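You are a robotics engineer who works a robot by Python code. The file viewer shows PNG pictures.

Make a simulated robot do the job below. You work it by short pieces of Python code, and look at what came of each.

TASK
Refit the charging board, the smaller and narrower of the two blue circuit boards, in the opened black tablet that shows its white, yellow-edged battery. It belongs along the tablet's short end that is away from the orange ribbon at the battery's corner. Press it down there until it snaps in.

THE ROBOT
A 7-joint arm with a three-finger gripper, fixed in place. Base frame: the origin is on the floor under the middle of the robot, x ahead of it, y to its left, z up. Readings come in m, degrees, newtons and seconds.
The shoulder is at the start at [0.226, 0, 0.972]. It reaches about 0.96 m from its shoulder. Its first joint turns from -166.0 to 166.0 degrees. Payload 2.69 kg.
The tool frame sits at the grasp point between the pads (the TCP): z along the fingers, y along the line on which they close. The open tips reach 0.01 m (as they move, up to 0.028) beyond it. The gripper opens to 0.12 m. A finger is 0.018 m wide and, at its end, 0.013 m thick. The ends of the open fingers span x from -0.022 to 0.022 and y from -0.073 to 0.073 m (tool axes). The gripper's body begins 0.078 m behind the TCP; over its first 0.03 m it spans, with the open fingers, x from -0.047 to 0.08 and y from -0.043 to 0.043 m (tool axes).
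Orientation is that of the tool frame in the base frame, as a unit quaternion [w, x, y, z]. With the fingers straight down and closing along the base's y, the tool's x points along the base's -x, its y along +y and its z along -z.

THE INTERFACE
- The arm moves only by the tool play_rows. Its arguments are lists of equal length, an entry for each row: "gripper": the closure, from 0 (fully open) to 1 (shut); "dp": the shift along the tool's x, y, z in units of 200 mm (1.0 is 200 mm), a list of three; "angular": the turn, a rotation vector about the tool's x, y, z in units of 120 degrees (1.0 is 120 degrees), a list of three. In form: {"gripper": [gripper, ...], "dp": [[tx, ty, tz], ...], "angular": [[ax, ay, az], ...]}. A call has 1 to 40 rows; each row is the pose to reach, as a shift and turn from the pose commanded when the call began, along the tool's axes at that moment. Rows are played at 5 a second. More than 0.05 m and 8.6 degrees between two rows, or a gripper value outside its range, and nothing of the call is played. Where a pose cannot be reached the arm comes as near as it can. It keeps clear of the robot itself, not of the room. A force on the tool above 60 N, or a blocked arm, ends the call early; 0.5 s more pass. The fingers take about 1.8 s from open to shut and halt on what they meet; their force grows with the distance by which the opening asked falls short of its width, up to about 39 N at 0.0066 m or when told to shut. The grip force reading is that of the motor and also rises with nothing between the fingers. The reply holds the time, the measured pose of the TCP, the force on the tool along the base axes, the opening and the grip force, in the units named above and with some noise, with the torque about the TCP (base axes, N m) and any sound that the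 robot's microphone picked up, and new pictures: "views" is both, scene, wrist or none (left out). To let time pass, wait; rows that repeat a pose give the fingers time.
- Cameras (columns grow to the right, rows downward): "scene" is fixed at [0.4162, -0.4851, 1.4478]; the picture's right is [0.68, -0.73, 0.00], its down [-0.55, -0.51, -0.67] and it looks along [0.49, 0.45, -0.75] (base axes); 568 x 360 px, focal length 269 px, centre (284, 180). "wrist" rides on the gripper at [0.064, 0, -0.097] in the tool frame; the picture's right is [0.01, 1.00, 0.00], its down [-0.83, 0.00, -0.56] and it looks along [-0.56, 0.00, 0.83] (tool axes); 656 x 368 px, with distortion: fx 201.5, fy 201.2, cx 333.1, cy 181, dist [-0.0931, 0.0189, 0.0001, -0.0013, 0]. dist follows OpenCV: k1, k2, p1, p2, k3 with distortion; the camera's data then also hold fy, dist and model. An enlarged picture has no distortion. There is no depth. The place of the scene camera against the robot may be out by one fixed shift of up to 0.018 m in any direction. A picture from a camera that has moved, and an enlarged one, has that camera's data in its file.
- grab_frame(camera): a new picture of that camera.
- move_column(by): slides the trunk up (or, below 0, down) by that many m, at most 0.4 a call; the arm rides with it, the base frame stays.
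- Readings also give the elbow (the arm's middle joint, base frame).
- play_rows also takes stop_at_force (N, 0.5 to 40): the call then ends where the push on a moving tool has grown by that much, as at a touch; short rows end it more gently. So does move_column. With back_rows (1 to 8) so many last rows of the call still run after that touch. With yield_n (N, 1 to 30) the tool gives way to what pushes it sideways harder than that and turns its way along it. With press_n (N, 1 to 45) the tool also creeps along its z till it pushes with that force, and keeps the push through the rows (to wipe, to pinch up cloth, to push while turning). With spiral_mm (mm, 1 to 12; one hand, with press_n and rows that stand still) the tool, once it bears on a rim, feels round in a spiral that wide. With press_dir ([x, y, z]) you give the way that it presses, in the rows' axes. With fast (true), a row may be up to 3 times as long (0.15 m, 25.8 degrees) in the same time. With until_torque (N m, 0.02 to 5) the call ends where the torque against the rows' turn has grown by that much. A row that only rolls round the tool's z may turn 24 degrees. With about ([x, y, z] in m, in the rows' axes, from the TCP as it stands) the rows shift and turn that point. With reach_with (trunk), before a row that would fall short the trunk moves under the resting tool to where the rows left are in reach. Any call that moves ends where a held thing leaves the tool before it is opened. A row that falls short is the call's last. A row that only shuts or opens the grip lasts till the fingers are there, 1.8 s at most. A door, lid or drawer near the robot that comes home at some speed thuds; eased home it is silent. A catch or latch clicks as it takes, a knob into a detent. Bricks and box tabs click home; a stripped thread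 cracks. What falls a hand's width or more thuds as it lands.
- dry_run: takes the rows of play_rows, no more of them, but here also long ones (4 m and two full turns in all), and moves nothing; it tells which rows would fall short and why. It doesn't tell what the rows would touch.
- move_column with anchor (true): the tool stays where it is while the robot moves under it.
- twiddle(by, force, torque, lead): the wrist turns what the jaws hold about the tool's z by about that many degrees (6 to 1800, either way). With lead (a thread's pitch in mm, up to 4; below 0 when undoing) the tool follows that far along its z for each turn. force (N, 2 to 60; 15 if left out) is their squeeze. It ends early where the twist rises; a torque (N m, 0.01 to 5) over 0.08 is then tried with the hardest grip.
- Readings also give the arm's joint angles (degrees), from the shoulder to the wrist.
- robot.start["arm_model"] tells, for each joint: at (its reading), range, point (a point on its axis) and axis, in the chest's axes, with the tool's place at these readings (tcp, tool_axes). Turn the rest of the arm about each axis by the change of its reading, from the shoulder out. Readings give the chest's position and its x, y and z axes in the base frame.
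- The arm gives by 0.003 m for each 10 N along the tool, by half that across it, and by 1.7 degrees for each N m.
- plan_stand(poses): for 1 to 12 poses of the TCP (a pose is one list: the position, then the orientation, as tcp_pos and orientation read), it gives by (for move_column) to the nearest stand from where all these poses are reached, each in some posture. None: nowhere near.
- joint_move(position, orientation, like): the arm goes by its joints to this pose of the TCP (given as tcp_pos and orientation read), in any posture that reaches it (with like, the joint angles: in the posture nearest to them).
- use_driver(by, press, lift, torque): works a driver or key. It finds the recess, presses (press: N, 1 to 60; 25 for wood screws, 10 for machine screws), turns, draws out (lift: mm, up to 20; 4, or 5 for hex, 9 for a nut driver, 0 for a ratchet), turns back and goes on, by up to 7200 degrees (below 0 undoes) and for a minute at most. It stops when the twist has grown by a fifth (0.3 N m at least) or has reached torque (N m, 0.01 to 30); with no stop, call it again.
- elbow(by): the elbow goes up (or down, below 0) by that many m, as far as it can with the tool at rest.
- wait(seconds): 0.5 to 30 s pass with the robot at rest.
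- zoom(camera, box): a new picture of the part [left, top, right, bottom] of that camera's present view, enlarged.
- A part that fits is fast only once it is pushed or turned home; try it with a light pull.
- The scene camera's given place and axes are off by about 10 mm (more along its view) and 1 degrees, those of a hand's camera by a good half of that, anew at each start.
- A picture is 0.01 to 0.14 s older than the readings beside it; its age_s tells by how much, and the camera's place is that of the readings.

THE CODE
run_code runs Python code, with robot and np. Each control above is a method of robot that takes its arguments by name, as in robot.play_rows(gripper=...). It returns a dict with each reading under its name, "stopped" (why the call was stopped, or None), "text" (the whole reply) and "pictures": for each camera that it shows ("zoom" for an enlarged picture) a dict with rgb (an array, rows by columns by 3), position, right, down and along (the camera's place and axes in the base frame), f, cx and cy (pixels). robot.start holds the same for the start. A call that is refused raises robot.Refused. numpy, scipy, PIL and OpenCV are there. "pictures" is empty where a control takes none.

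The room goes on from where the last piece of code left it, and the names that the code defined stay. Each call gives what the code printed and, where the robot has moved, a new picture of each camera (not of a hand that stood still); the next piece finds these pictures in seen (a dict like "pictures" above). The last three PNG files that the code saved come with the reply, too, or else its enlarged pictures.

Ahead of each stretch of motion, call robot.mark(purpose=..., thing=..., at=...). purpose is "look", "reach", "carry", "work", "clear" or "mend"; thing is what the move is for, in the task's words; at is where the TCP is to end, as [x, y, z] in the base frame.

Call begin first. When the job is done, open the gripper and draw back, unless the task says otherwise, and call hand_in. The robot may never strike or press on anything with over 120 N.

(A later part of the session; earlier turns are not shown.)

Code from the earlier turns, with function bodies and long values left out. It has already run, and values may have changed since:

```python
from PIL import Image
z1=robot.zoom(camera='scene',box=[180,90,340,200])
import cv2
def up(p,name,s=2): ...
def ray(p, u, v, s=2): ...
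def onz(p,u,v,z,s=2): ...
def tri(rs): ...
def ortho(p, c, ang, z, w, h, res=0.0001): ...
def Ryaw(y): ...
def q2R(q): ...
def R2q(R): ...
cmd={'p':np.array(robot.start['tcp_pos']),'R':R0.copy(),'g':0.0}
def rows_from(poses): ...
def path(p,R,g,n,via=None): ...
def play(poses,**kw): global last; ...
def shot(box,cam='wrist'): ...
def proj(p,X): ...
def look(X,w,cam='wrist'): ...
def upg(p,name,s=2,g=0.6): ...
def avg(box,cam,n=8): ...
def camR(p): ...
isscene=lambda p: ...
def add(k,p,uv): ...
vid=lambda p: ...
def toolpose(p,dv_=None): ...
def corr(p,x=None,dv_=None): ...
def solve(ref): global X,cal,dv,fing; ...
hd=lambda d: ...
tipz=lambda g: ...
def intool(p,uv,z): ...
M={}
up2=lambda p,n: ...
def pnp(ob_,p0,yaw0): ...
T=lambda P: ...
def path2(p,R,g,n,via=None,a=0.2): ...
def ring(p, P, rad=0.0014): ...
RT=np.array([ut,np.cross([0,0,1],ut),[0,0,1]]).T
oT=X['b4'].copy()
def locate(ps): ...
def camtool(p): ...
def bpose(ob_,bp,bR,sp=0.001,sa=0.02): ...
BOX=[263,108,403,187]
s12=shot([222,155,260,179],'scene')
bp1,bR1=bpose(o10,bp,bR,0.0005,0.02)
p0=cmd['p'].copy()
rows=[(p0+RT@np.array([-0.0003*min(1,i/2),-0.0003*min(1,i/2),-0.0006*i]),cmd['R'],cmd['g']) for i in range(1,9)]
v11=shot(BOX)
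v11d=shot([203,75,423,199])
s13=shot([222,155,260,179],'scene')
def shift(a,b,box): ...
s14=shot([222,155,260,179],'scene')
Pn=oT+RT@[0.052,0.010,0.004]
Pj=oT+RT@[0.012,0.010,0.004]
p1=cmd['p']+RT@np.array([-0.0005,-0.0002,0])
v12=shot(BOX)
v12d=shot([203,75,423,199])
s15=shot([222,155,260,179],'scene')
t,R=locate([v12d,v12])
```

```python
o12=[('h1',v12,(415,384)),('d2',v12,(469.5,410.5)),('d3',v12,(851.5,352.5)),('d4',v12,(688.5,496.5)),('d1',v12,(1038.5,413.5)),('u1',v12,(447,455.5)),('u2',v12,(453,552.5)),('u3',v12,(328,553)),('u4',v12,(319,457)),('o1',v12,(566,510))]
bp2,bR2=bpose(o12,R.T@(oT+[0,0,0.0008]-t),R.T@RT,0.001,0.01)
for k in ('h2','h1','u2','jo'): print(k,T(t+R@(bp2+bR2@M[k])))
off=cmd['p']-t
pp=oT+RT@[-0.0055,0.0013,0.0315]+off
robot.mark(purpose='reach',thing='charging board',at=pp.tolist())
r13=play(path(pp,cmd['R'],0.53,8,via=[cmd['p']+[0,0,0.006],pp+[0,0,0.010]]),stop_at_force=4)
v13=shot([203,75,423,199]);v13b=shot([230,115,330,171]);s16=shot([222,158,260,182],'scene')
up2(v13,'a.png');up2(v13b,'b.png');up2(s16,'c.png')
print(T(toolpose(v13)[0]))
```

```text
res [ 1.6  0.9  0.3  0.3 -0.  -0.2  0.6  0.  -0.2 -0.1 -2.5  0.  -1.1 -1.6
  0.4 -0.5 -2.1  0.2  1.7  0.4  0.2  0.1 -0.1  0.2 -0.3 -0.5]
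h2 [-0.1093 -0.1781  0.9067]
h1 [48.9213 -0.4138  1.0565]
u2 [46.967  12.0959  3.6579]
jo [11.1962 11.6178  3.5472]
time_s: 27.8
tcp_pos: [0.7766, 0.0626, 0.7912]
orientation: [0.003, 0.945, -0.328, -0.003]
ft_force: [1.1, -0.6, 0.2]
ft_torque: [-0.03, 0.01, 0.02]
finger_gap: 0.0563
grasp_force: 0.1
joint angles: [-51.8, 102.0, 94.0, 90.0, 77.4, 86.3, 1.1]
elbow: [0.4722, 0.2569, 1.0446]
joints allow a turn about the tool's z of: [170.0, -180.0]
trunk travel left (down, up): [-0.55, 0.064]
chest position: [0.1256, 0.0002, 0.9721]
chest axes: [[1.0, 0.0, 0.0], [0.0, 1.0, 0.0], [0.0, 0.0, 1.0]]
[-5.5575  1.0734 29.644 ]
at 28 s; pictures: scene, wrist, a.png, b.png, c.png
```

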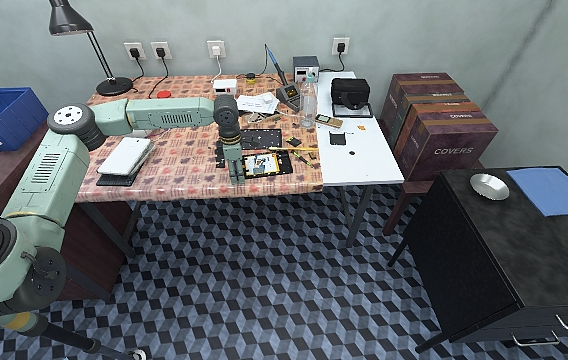

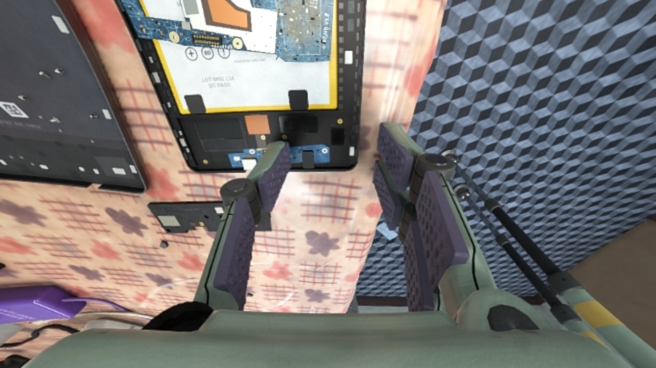

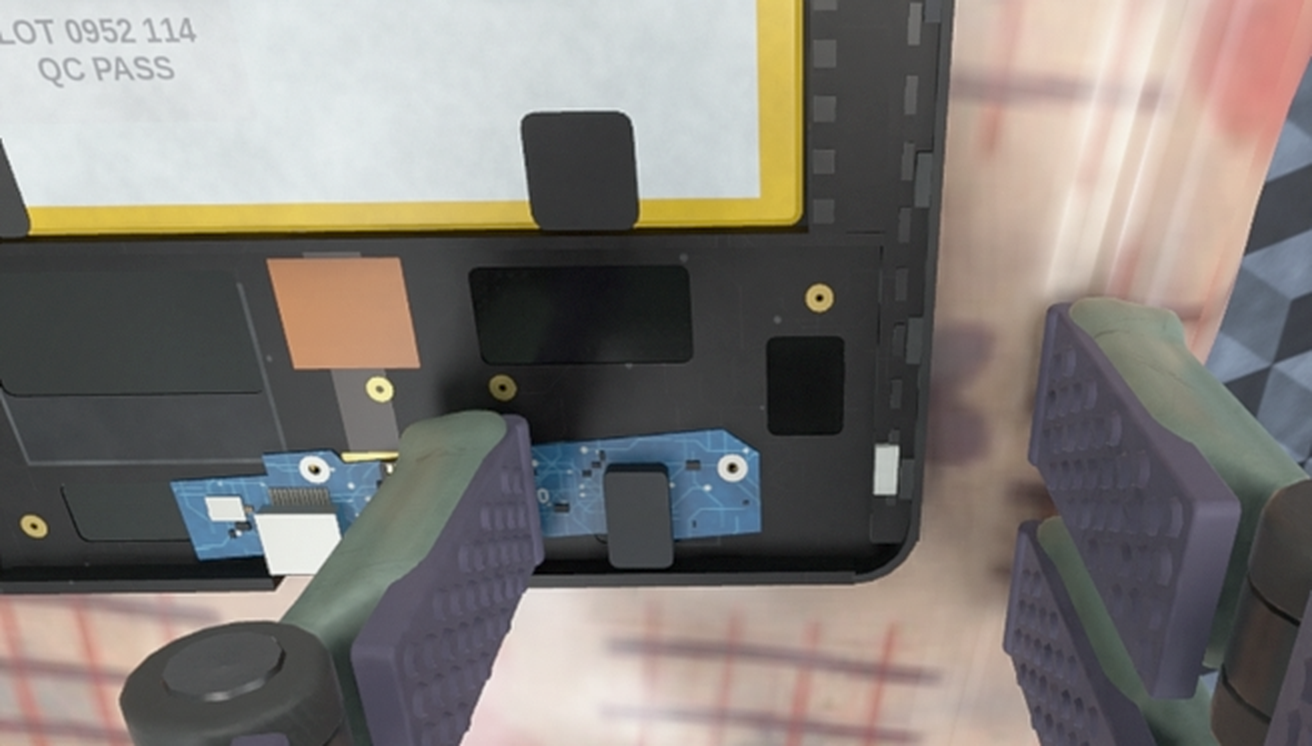

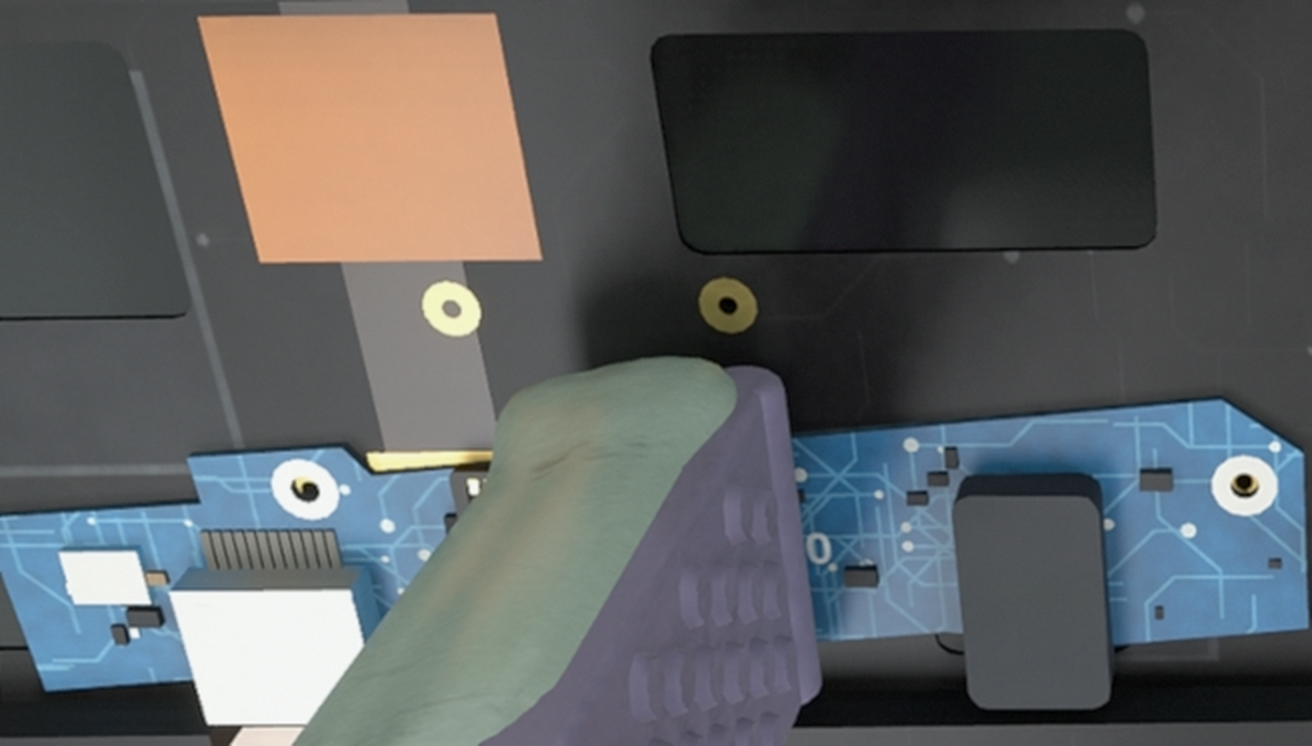

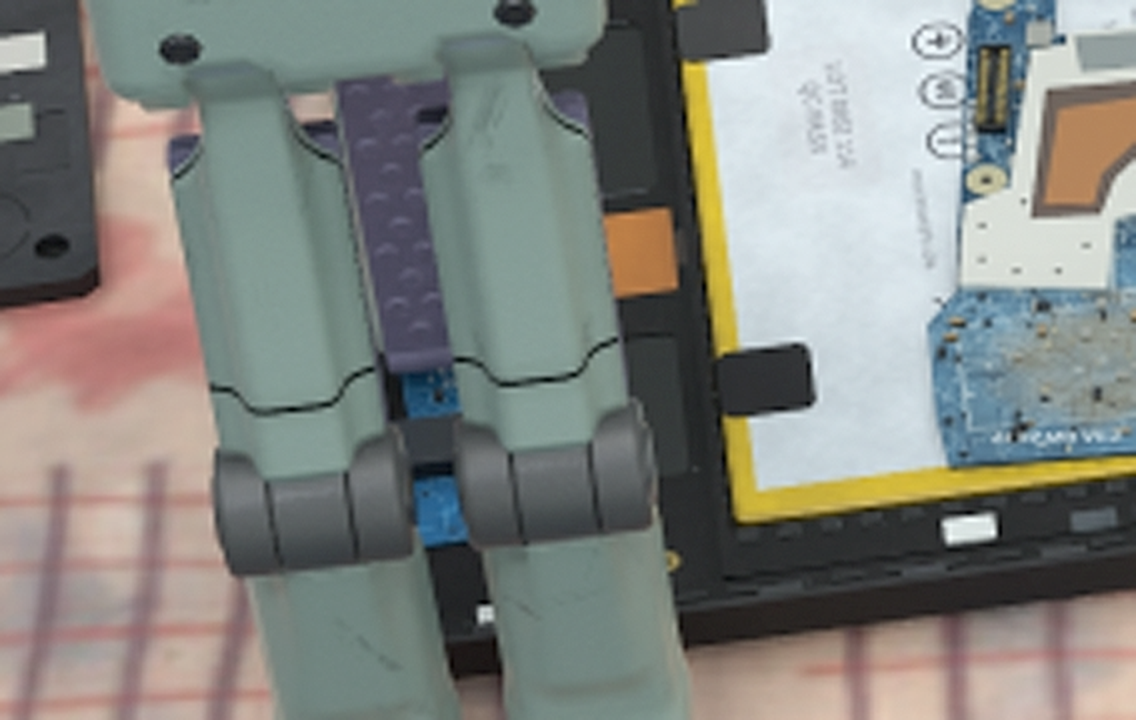

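```python
t13,_=locate([v13,v13b]);print(T(t13))
robot.mark(purpose='work',thing='charging board',at=(cmd['p']-[0,0,0.002]).tolist())
r14=play([(cmd['p'],cmd['R'],cmd['g'])]*7,press_n=12)
v14=shot([203,75,423,199]);v14b=shot([230,115,330,171]);s17=shot([222,158,260,182],'scene')
up2(v14,'a.png');up2(v14b,'b.png');up2(s17,'c.png')
t,R=locate([v14,v14b]);print(T(t))
```

```text
['b2', 'b3', 'b5', 'b2', 'b3'] [ 0.1  0.2  0.3  0.5  0.1  0.7 -0.5  0.1  0.2 -0.7 -0.5  0.7  1.7  0.
 -0.  -0.3]
[-5.3506  1.6543 30.8371]
time_s: 29.4
tcp_pos: [0.7788, 0.0648, 0.7903]
orientation: [-0.005, 0.944, -0.329, 0.0]
ft_force: [1.1, 2.7, 12.0]
mean force: [0.67, 1.79, 9.71]
ft_torque: [0.36, -0.24, 0.0]
finger_gap: 0.0573
grasp_force: 1.9
joint angles: [-51.8, 102.0, 94.4, 90.6, 78.4, 85.7, 0.5]
elbow: [0.4721, 0.2545, 1.0438]
joints allow a turn about the tool's z of: [170.0, -180.0]
trunk travel left (down, up): [-0.55, 0.064]
chest position: [0.1259, 0.0007, 0.9718]
chest axes: [[1.0, 0.0, 0.001], [0.0, 1.0, 0.0], [-0.001, 0.0, 1.0]]
heard: snap
['b2', 'b3', 'b5', 'b2', 'b3'] [-0.1  0.3  0.3  0.3  0.3  0.7 -0.6 -0.   0.3 -0.6  0.5 -0.6  1.8 -0.
 -0.1 -0.6]
[-4.2347  1.6414 28.0077]
at 29 s; pictures: scene, wrist, a.png, b.png, c.png
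```

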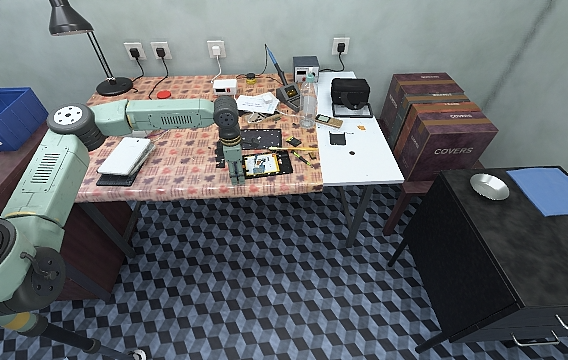

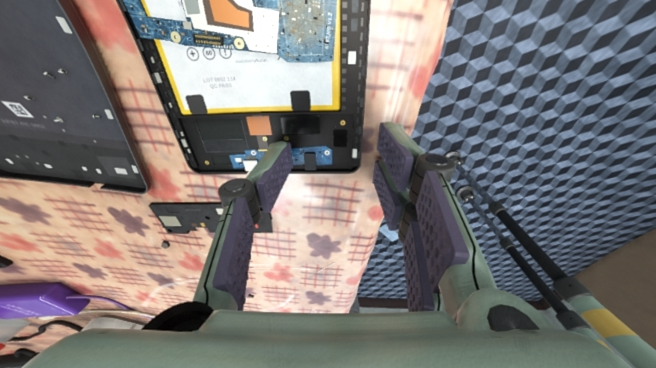

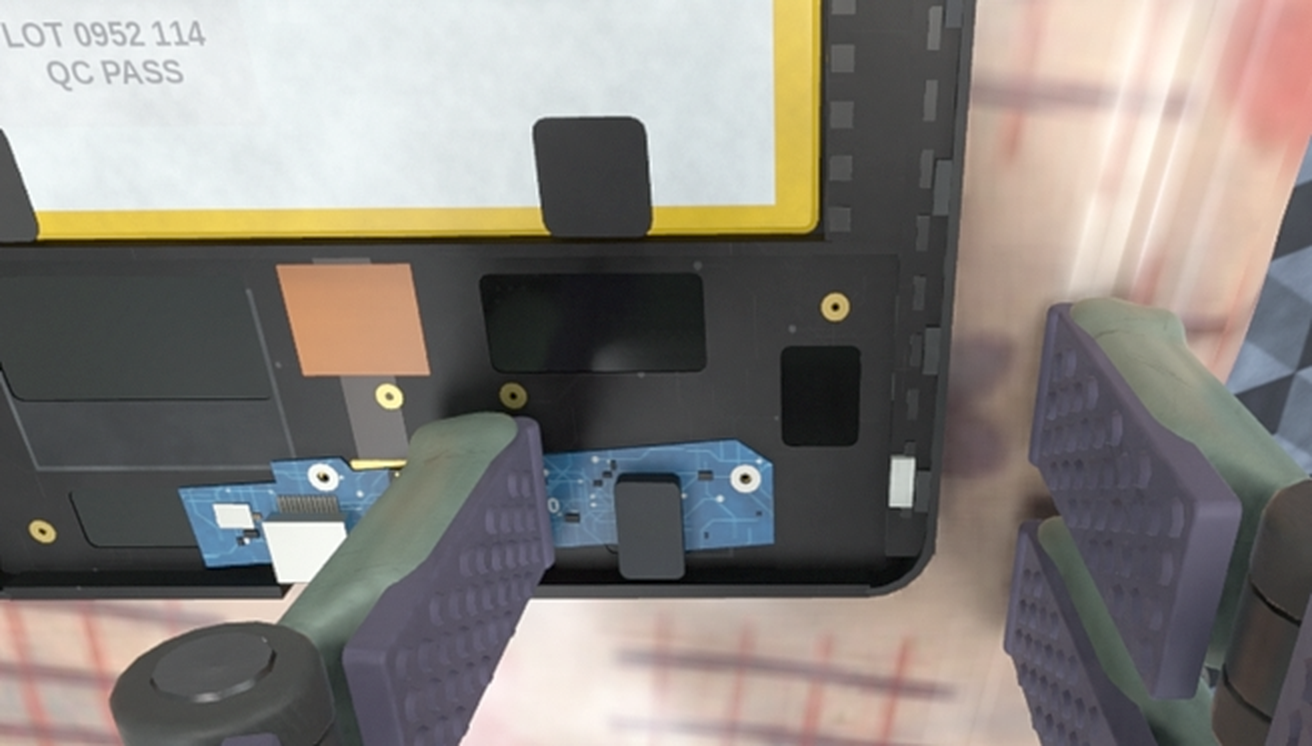

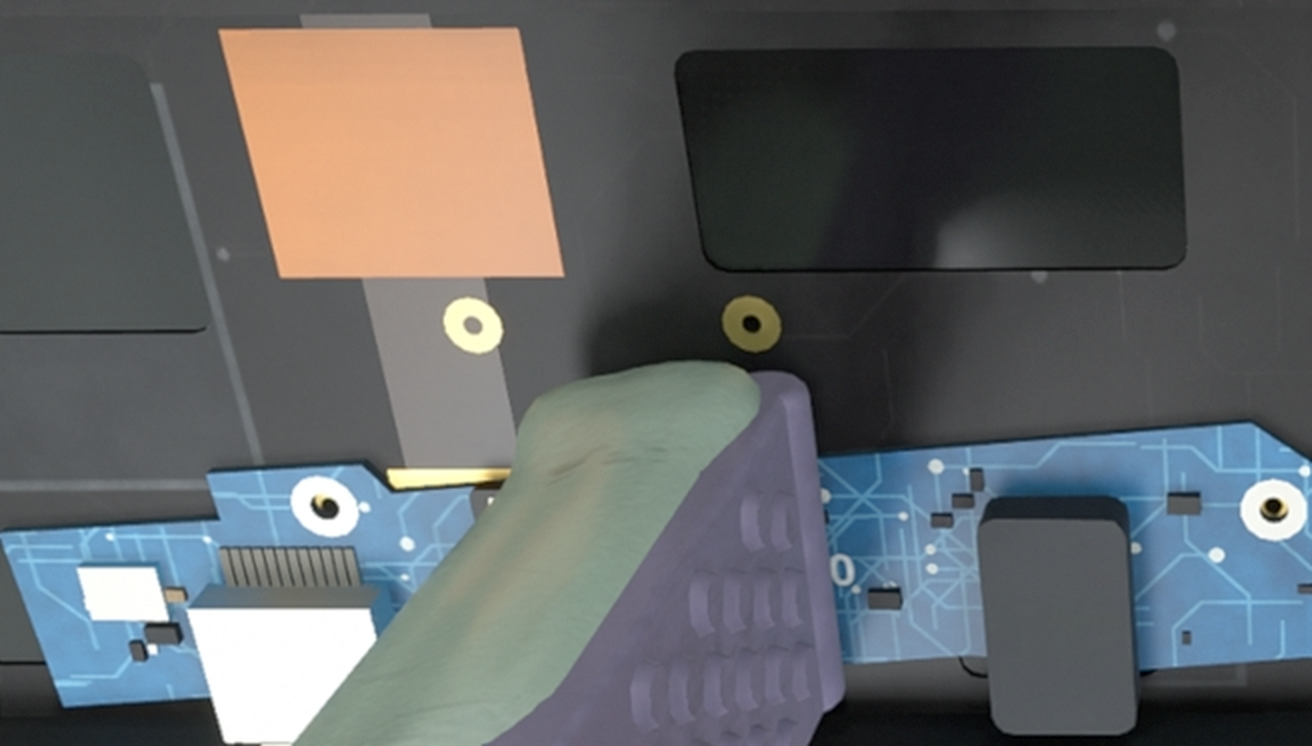

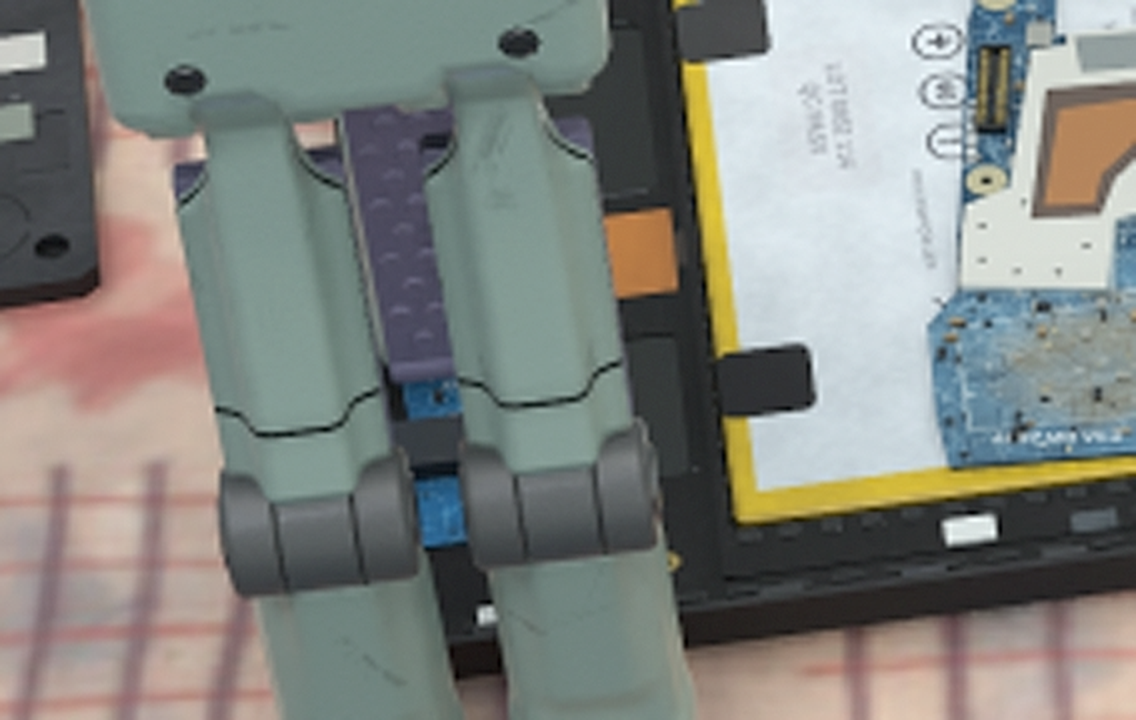

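```python
cmd['p']=t.copy();p0=t.copy()
rows=[(p0+RT@np.array([0,-d,0]),cmd['R'],cmd['g']) for d in (0,0,0,0.0005,0.001,0.0015,0.002)]
robot.mark(purpose='work',thing='charging board',at=rows[-1][0].tolist())
r15=play(rows,press_n=2)
v15=shot([203,75,423,199]);v15b=shot([230,115,330,171]);s18=shot([222,158,260,182],'scene')
up2(v15,'a.png');up2(v15b,'b.png');up2(s18,'c.png')
t,R=locate([v15,v15b]);print(T(t),shift(s17,s18,(700,60,1120,560)))
```

```text
time_s: 31.1
tcp_pos: [0.7776, 0.0628, 0.7913]
orientation: [0.002, 0.945, -0.328, -0.003]
ft_force: [-0.8, 0.8, 1.5]
ft_torque: [0.08, -0.04, 0.03]
finger_gap: 0.0566
grasp_force: 0.4
joint angles: [-51.6, 102.0, 94.2, 89.9, 77.6, 86.3, 0.9]
elbow: [0.4707, 0.2535, 1.0472]
joints allow a turn about the tool's z of: [170.0, -180.0]
trunk travel left (down, up): [-0.55, 0.064]
chest position: [0.1263, 0.0007, 0.9717]
chest axes: [[1.0, 0.0, 0.0003], [0.0, 1.0, 0.0], [-0.0003, 0.0, 1.0]]
['b2', 'b3', 'b5', 'b2', 'b3'] [ 0.1  0.3  0.1  0.5  0.3  0.6 -0.5  0.   0.2 -0.7  0.6  0.1  1.9  0.
 -0.1 -0.4]
[-5.2971  1.5633 29.6624] [ 5.022  -1.2121]
at 31 s; pictures: scene, wrist, a.png, b.png, c.png
```

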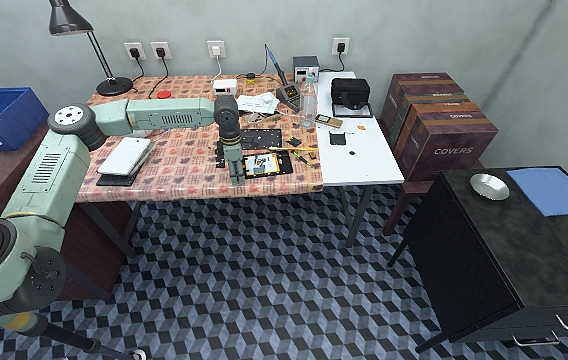

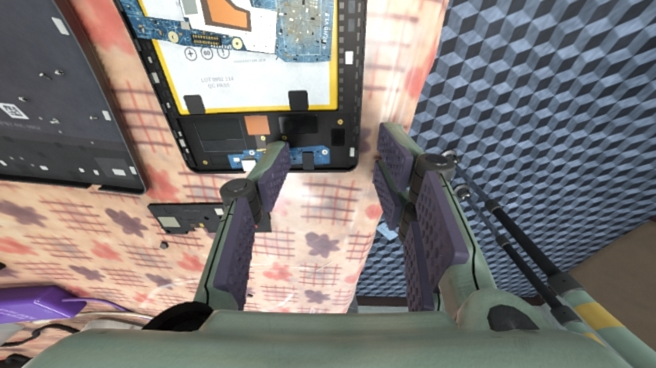

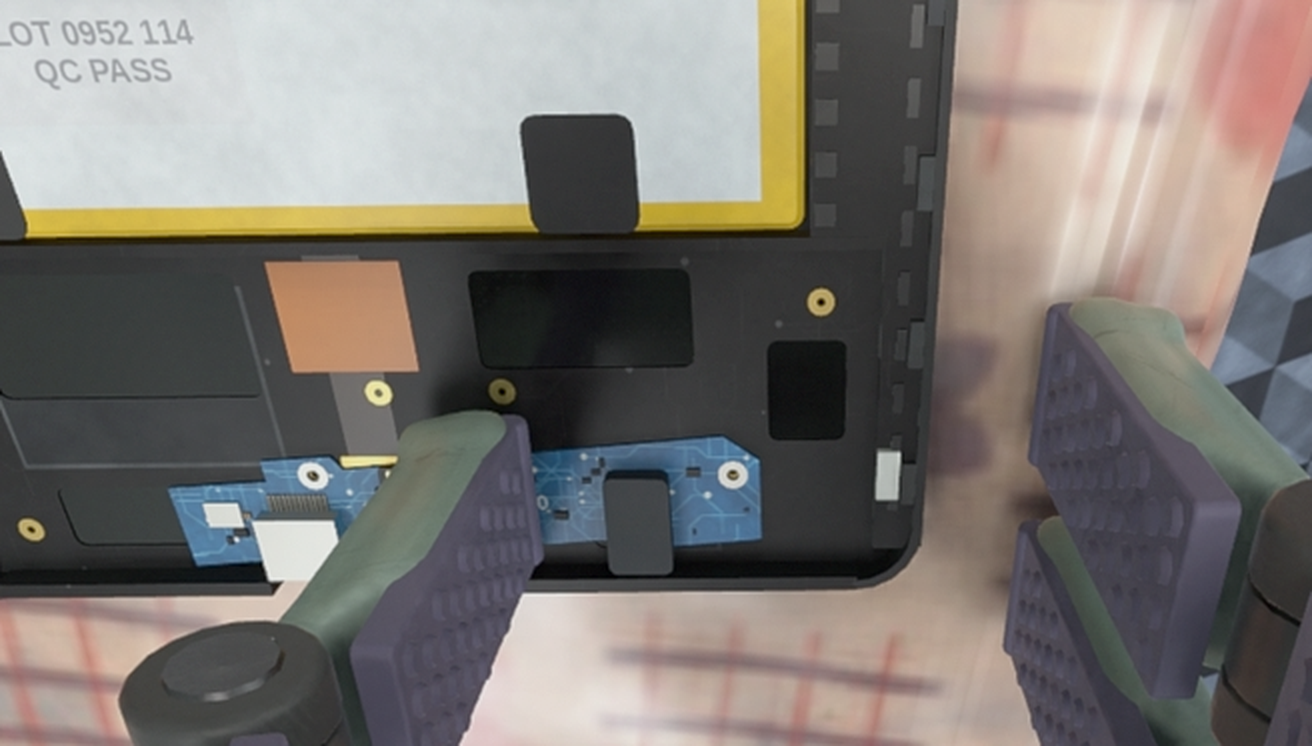

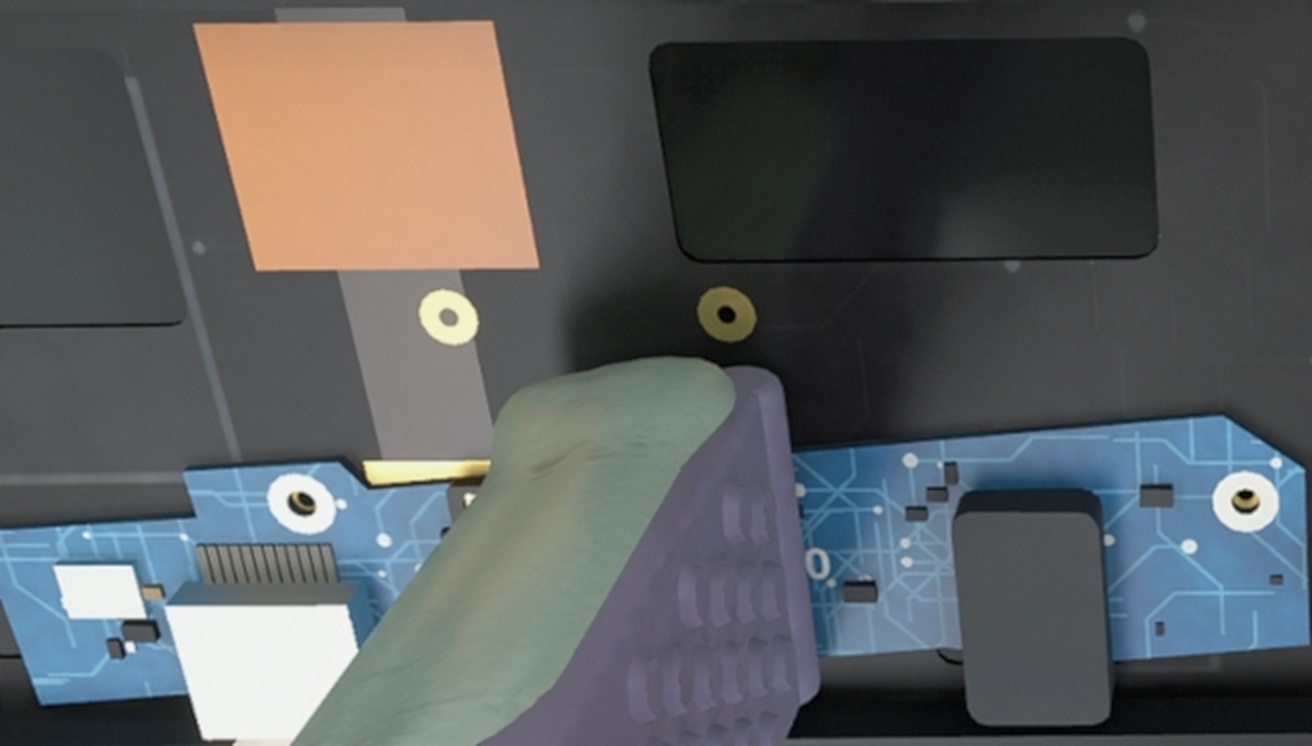

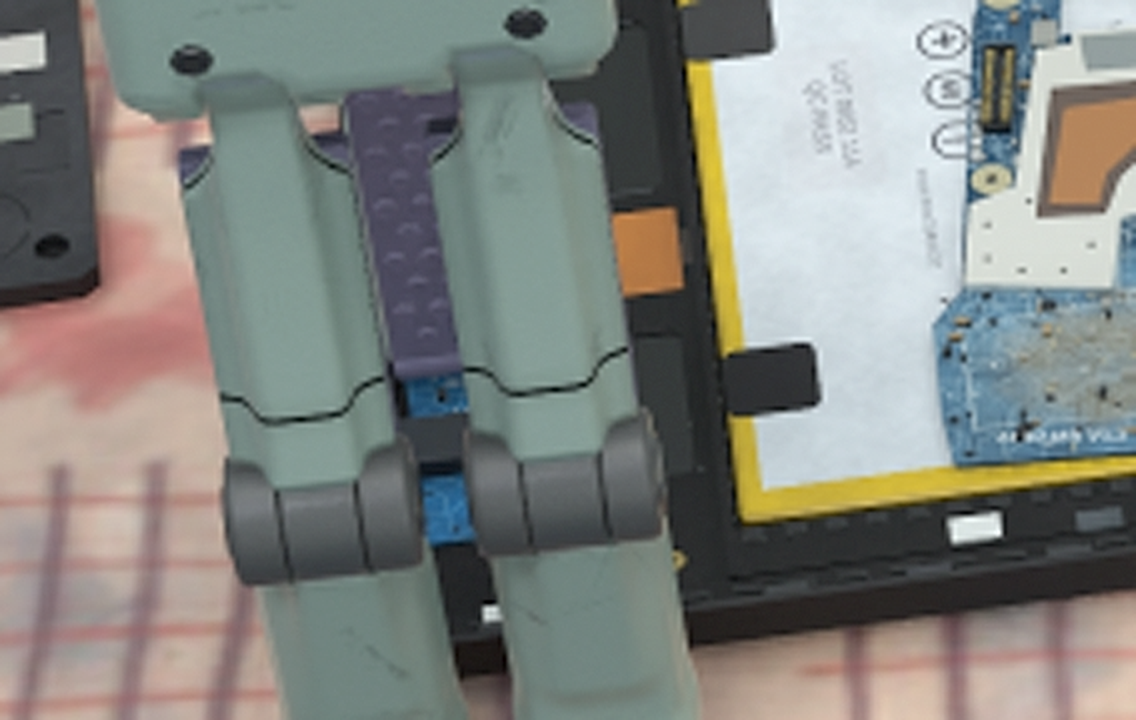

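```python
cmd['p']=np.array(r15['tcp_pos'])
pe=np.array([0.745,0.085,0.89])
rows=path(pe,cmd['R'],0.0,10,via=[cmd['p']+[0,0,0.07]])
rows=[(p,R_,0.53*min(1,(9-i)/7)) for i,(p,R_,g) in enumerate(rows)]
robot.mark(purpose='clear',thing='charging board',at=pe.tolist())
r16=play(rows)
v16=look(oT+RT@[0.03,0,0],110);s19=shot([222,151,272,183],'scene');s20=shot([180,90,340,200],'scene')
up2(v16,'a.png');up2(s19,'b.png')
Image.fromarray(np.vstack([s20['rgb'],z1['pictures']['zoom']['rgb']])).save('c.png')
```

```text
time_s: 33.4
tcp_pos: [0.7462, 0.0849, 0.8885]
orientation: [0.002, 0.944, -0.33, 0.001]
ft_force: [-0.1, 0.5, 0.7]
ft_torque: [0.02, 0.04, 0.0]
finger_gap: 0.1194
grasp_force: 0.1
joint angles: [-58.1, 109.2, 85.8, 92.6, 70.4, 92.9, 2.7]
elbow: [0.4354, 0.2685, 1.092]
joints allow a turn about the tool's z of: [170.0, -180.0]
trunk travel left (down, up): [-0.55, 0.064]
chest position: [0.1262, 0.0002, 0.9731]
chest axes: [[1.0, 0.0, 0.0], [0.0, 1.0, -0.0001], [0.0, 0.0001, 1.0]]
at 33 s; pictures: scene, wrist, a.png, b.png, c.png
```

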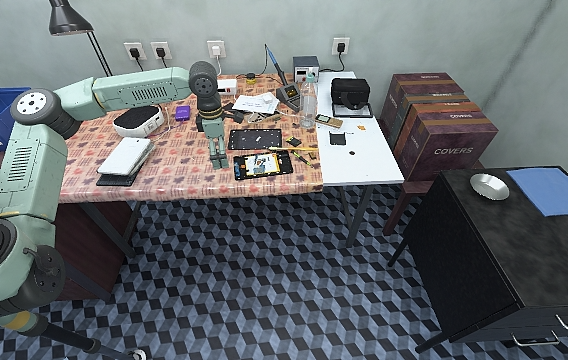

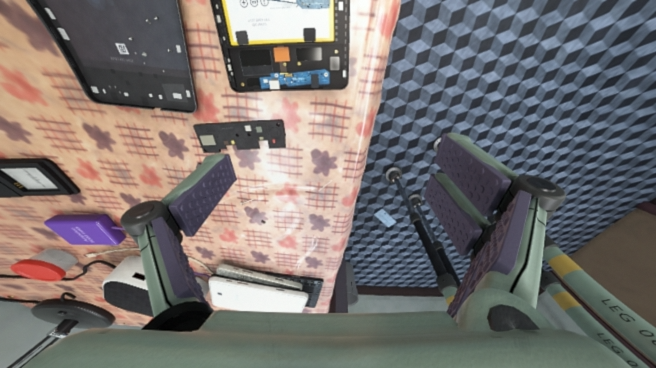

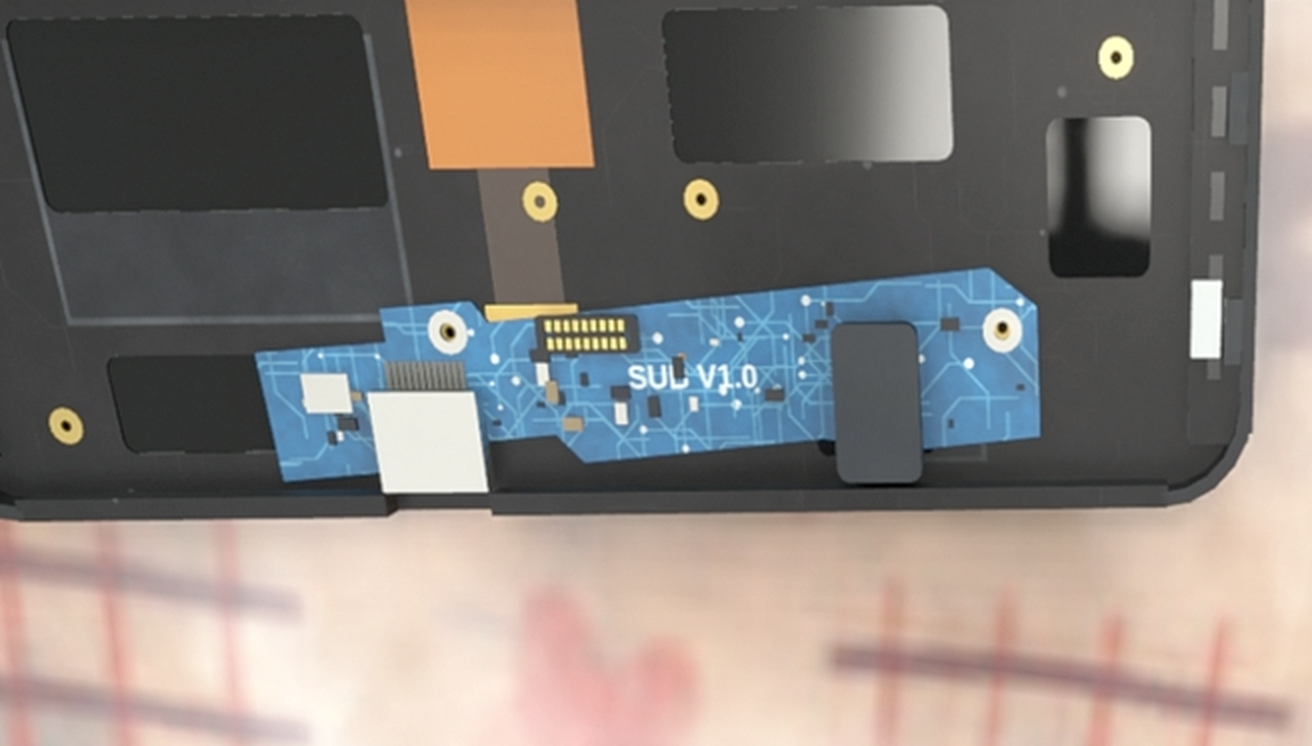

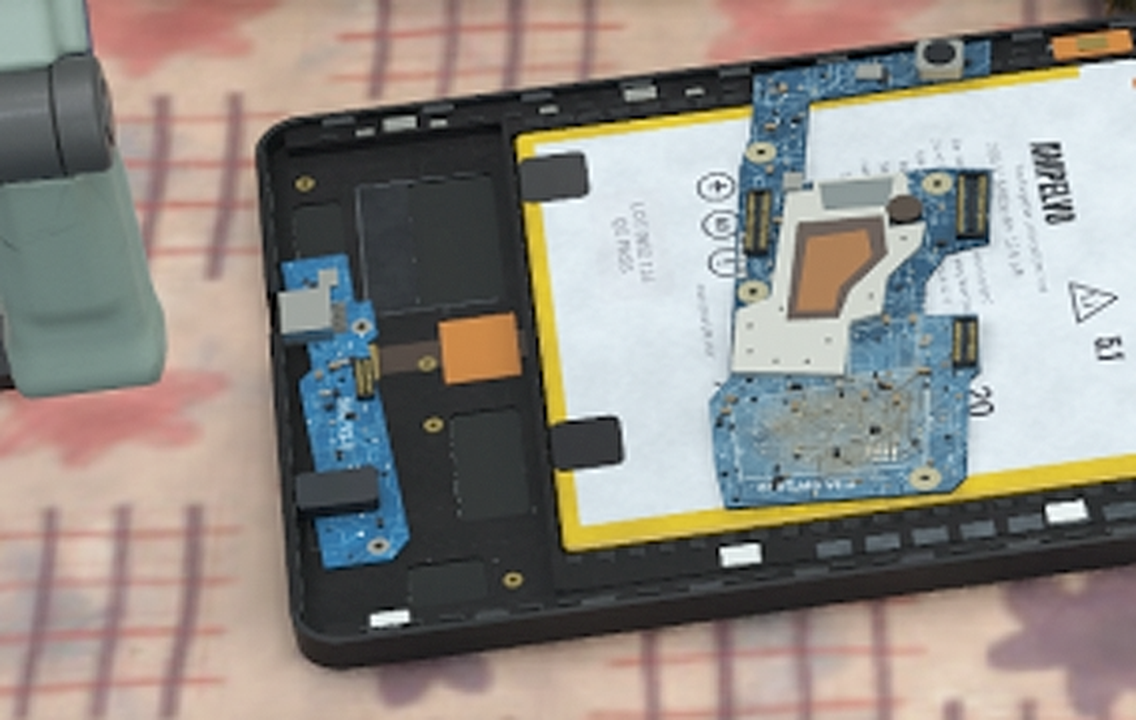

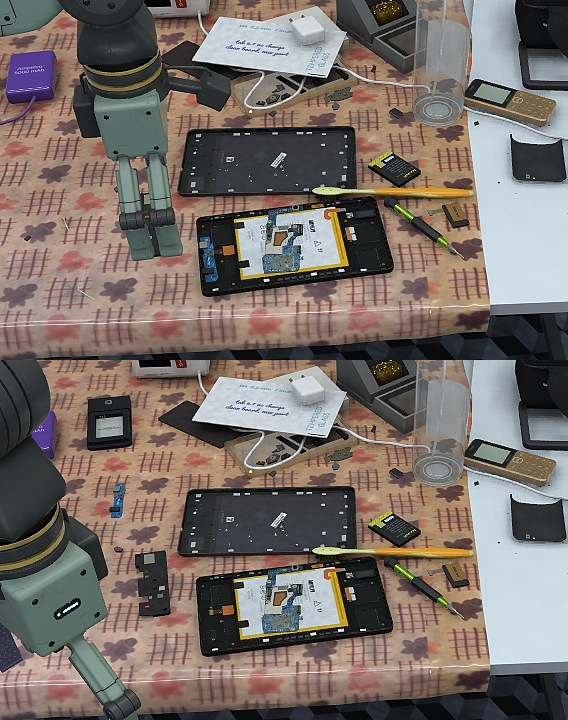

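Request:
hand_in()

```text
Handed in.
```

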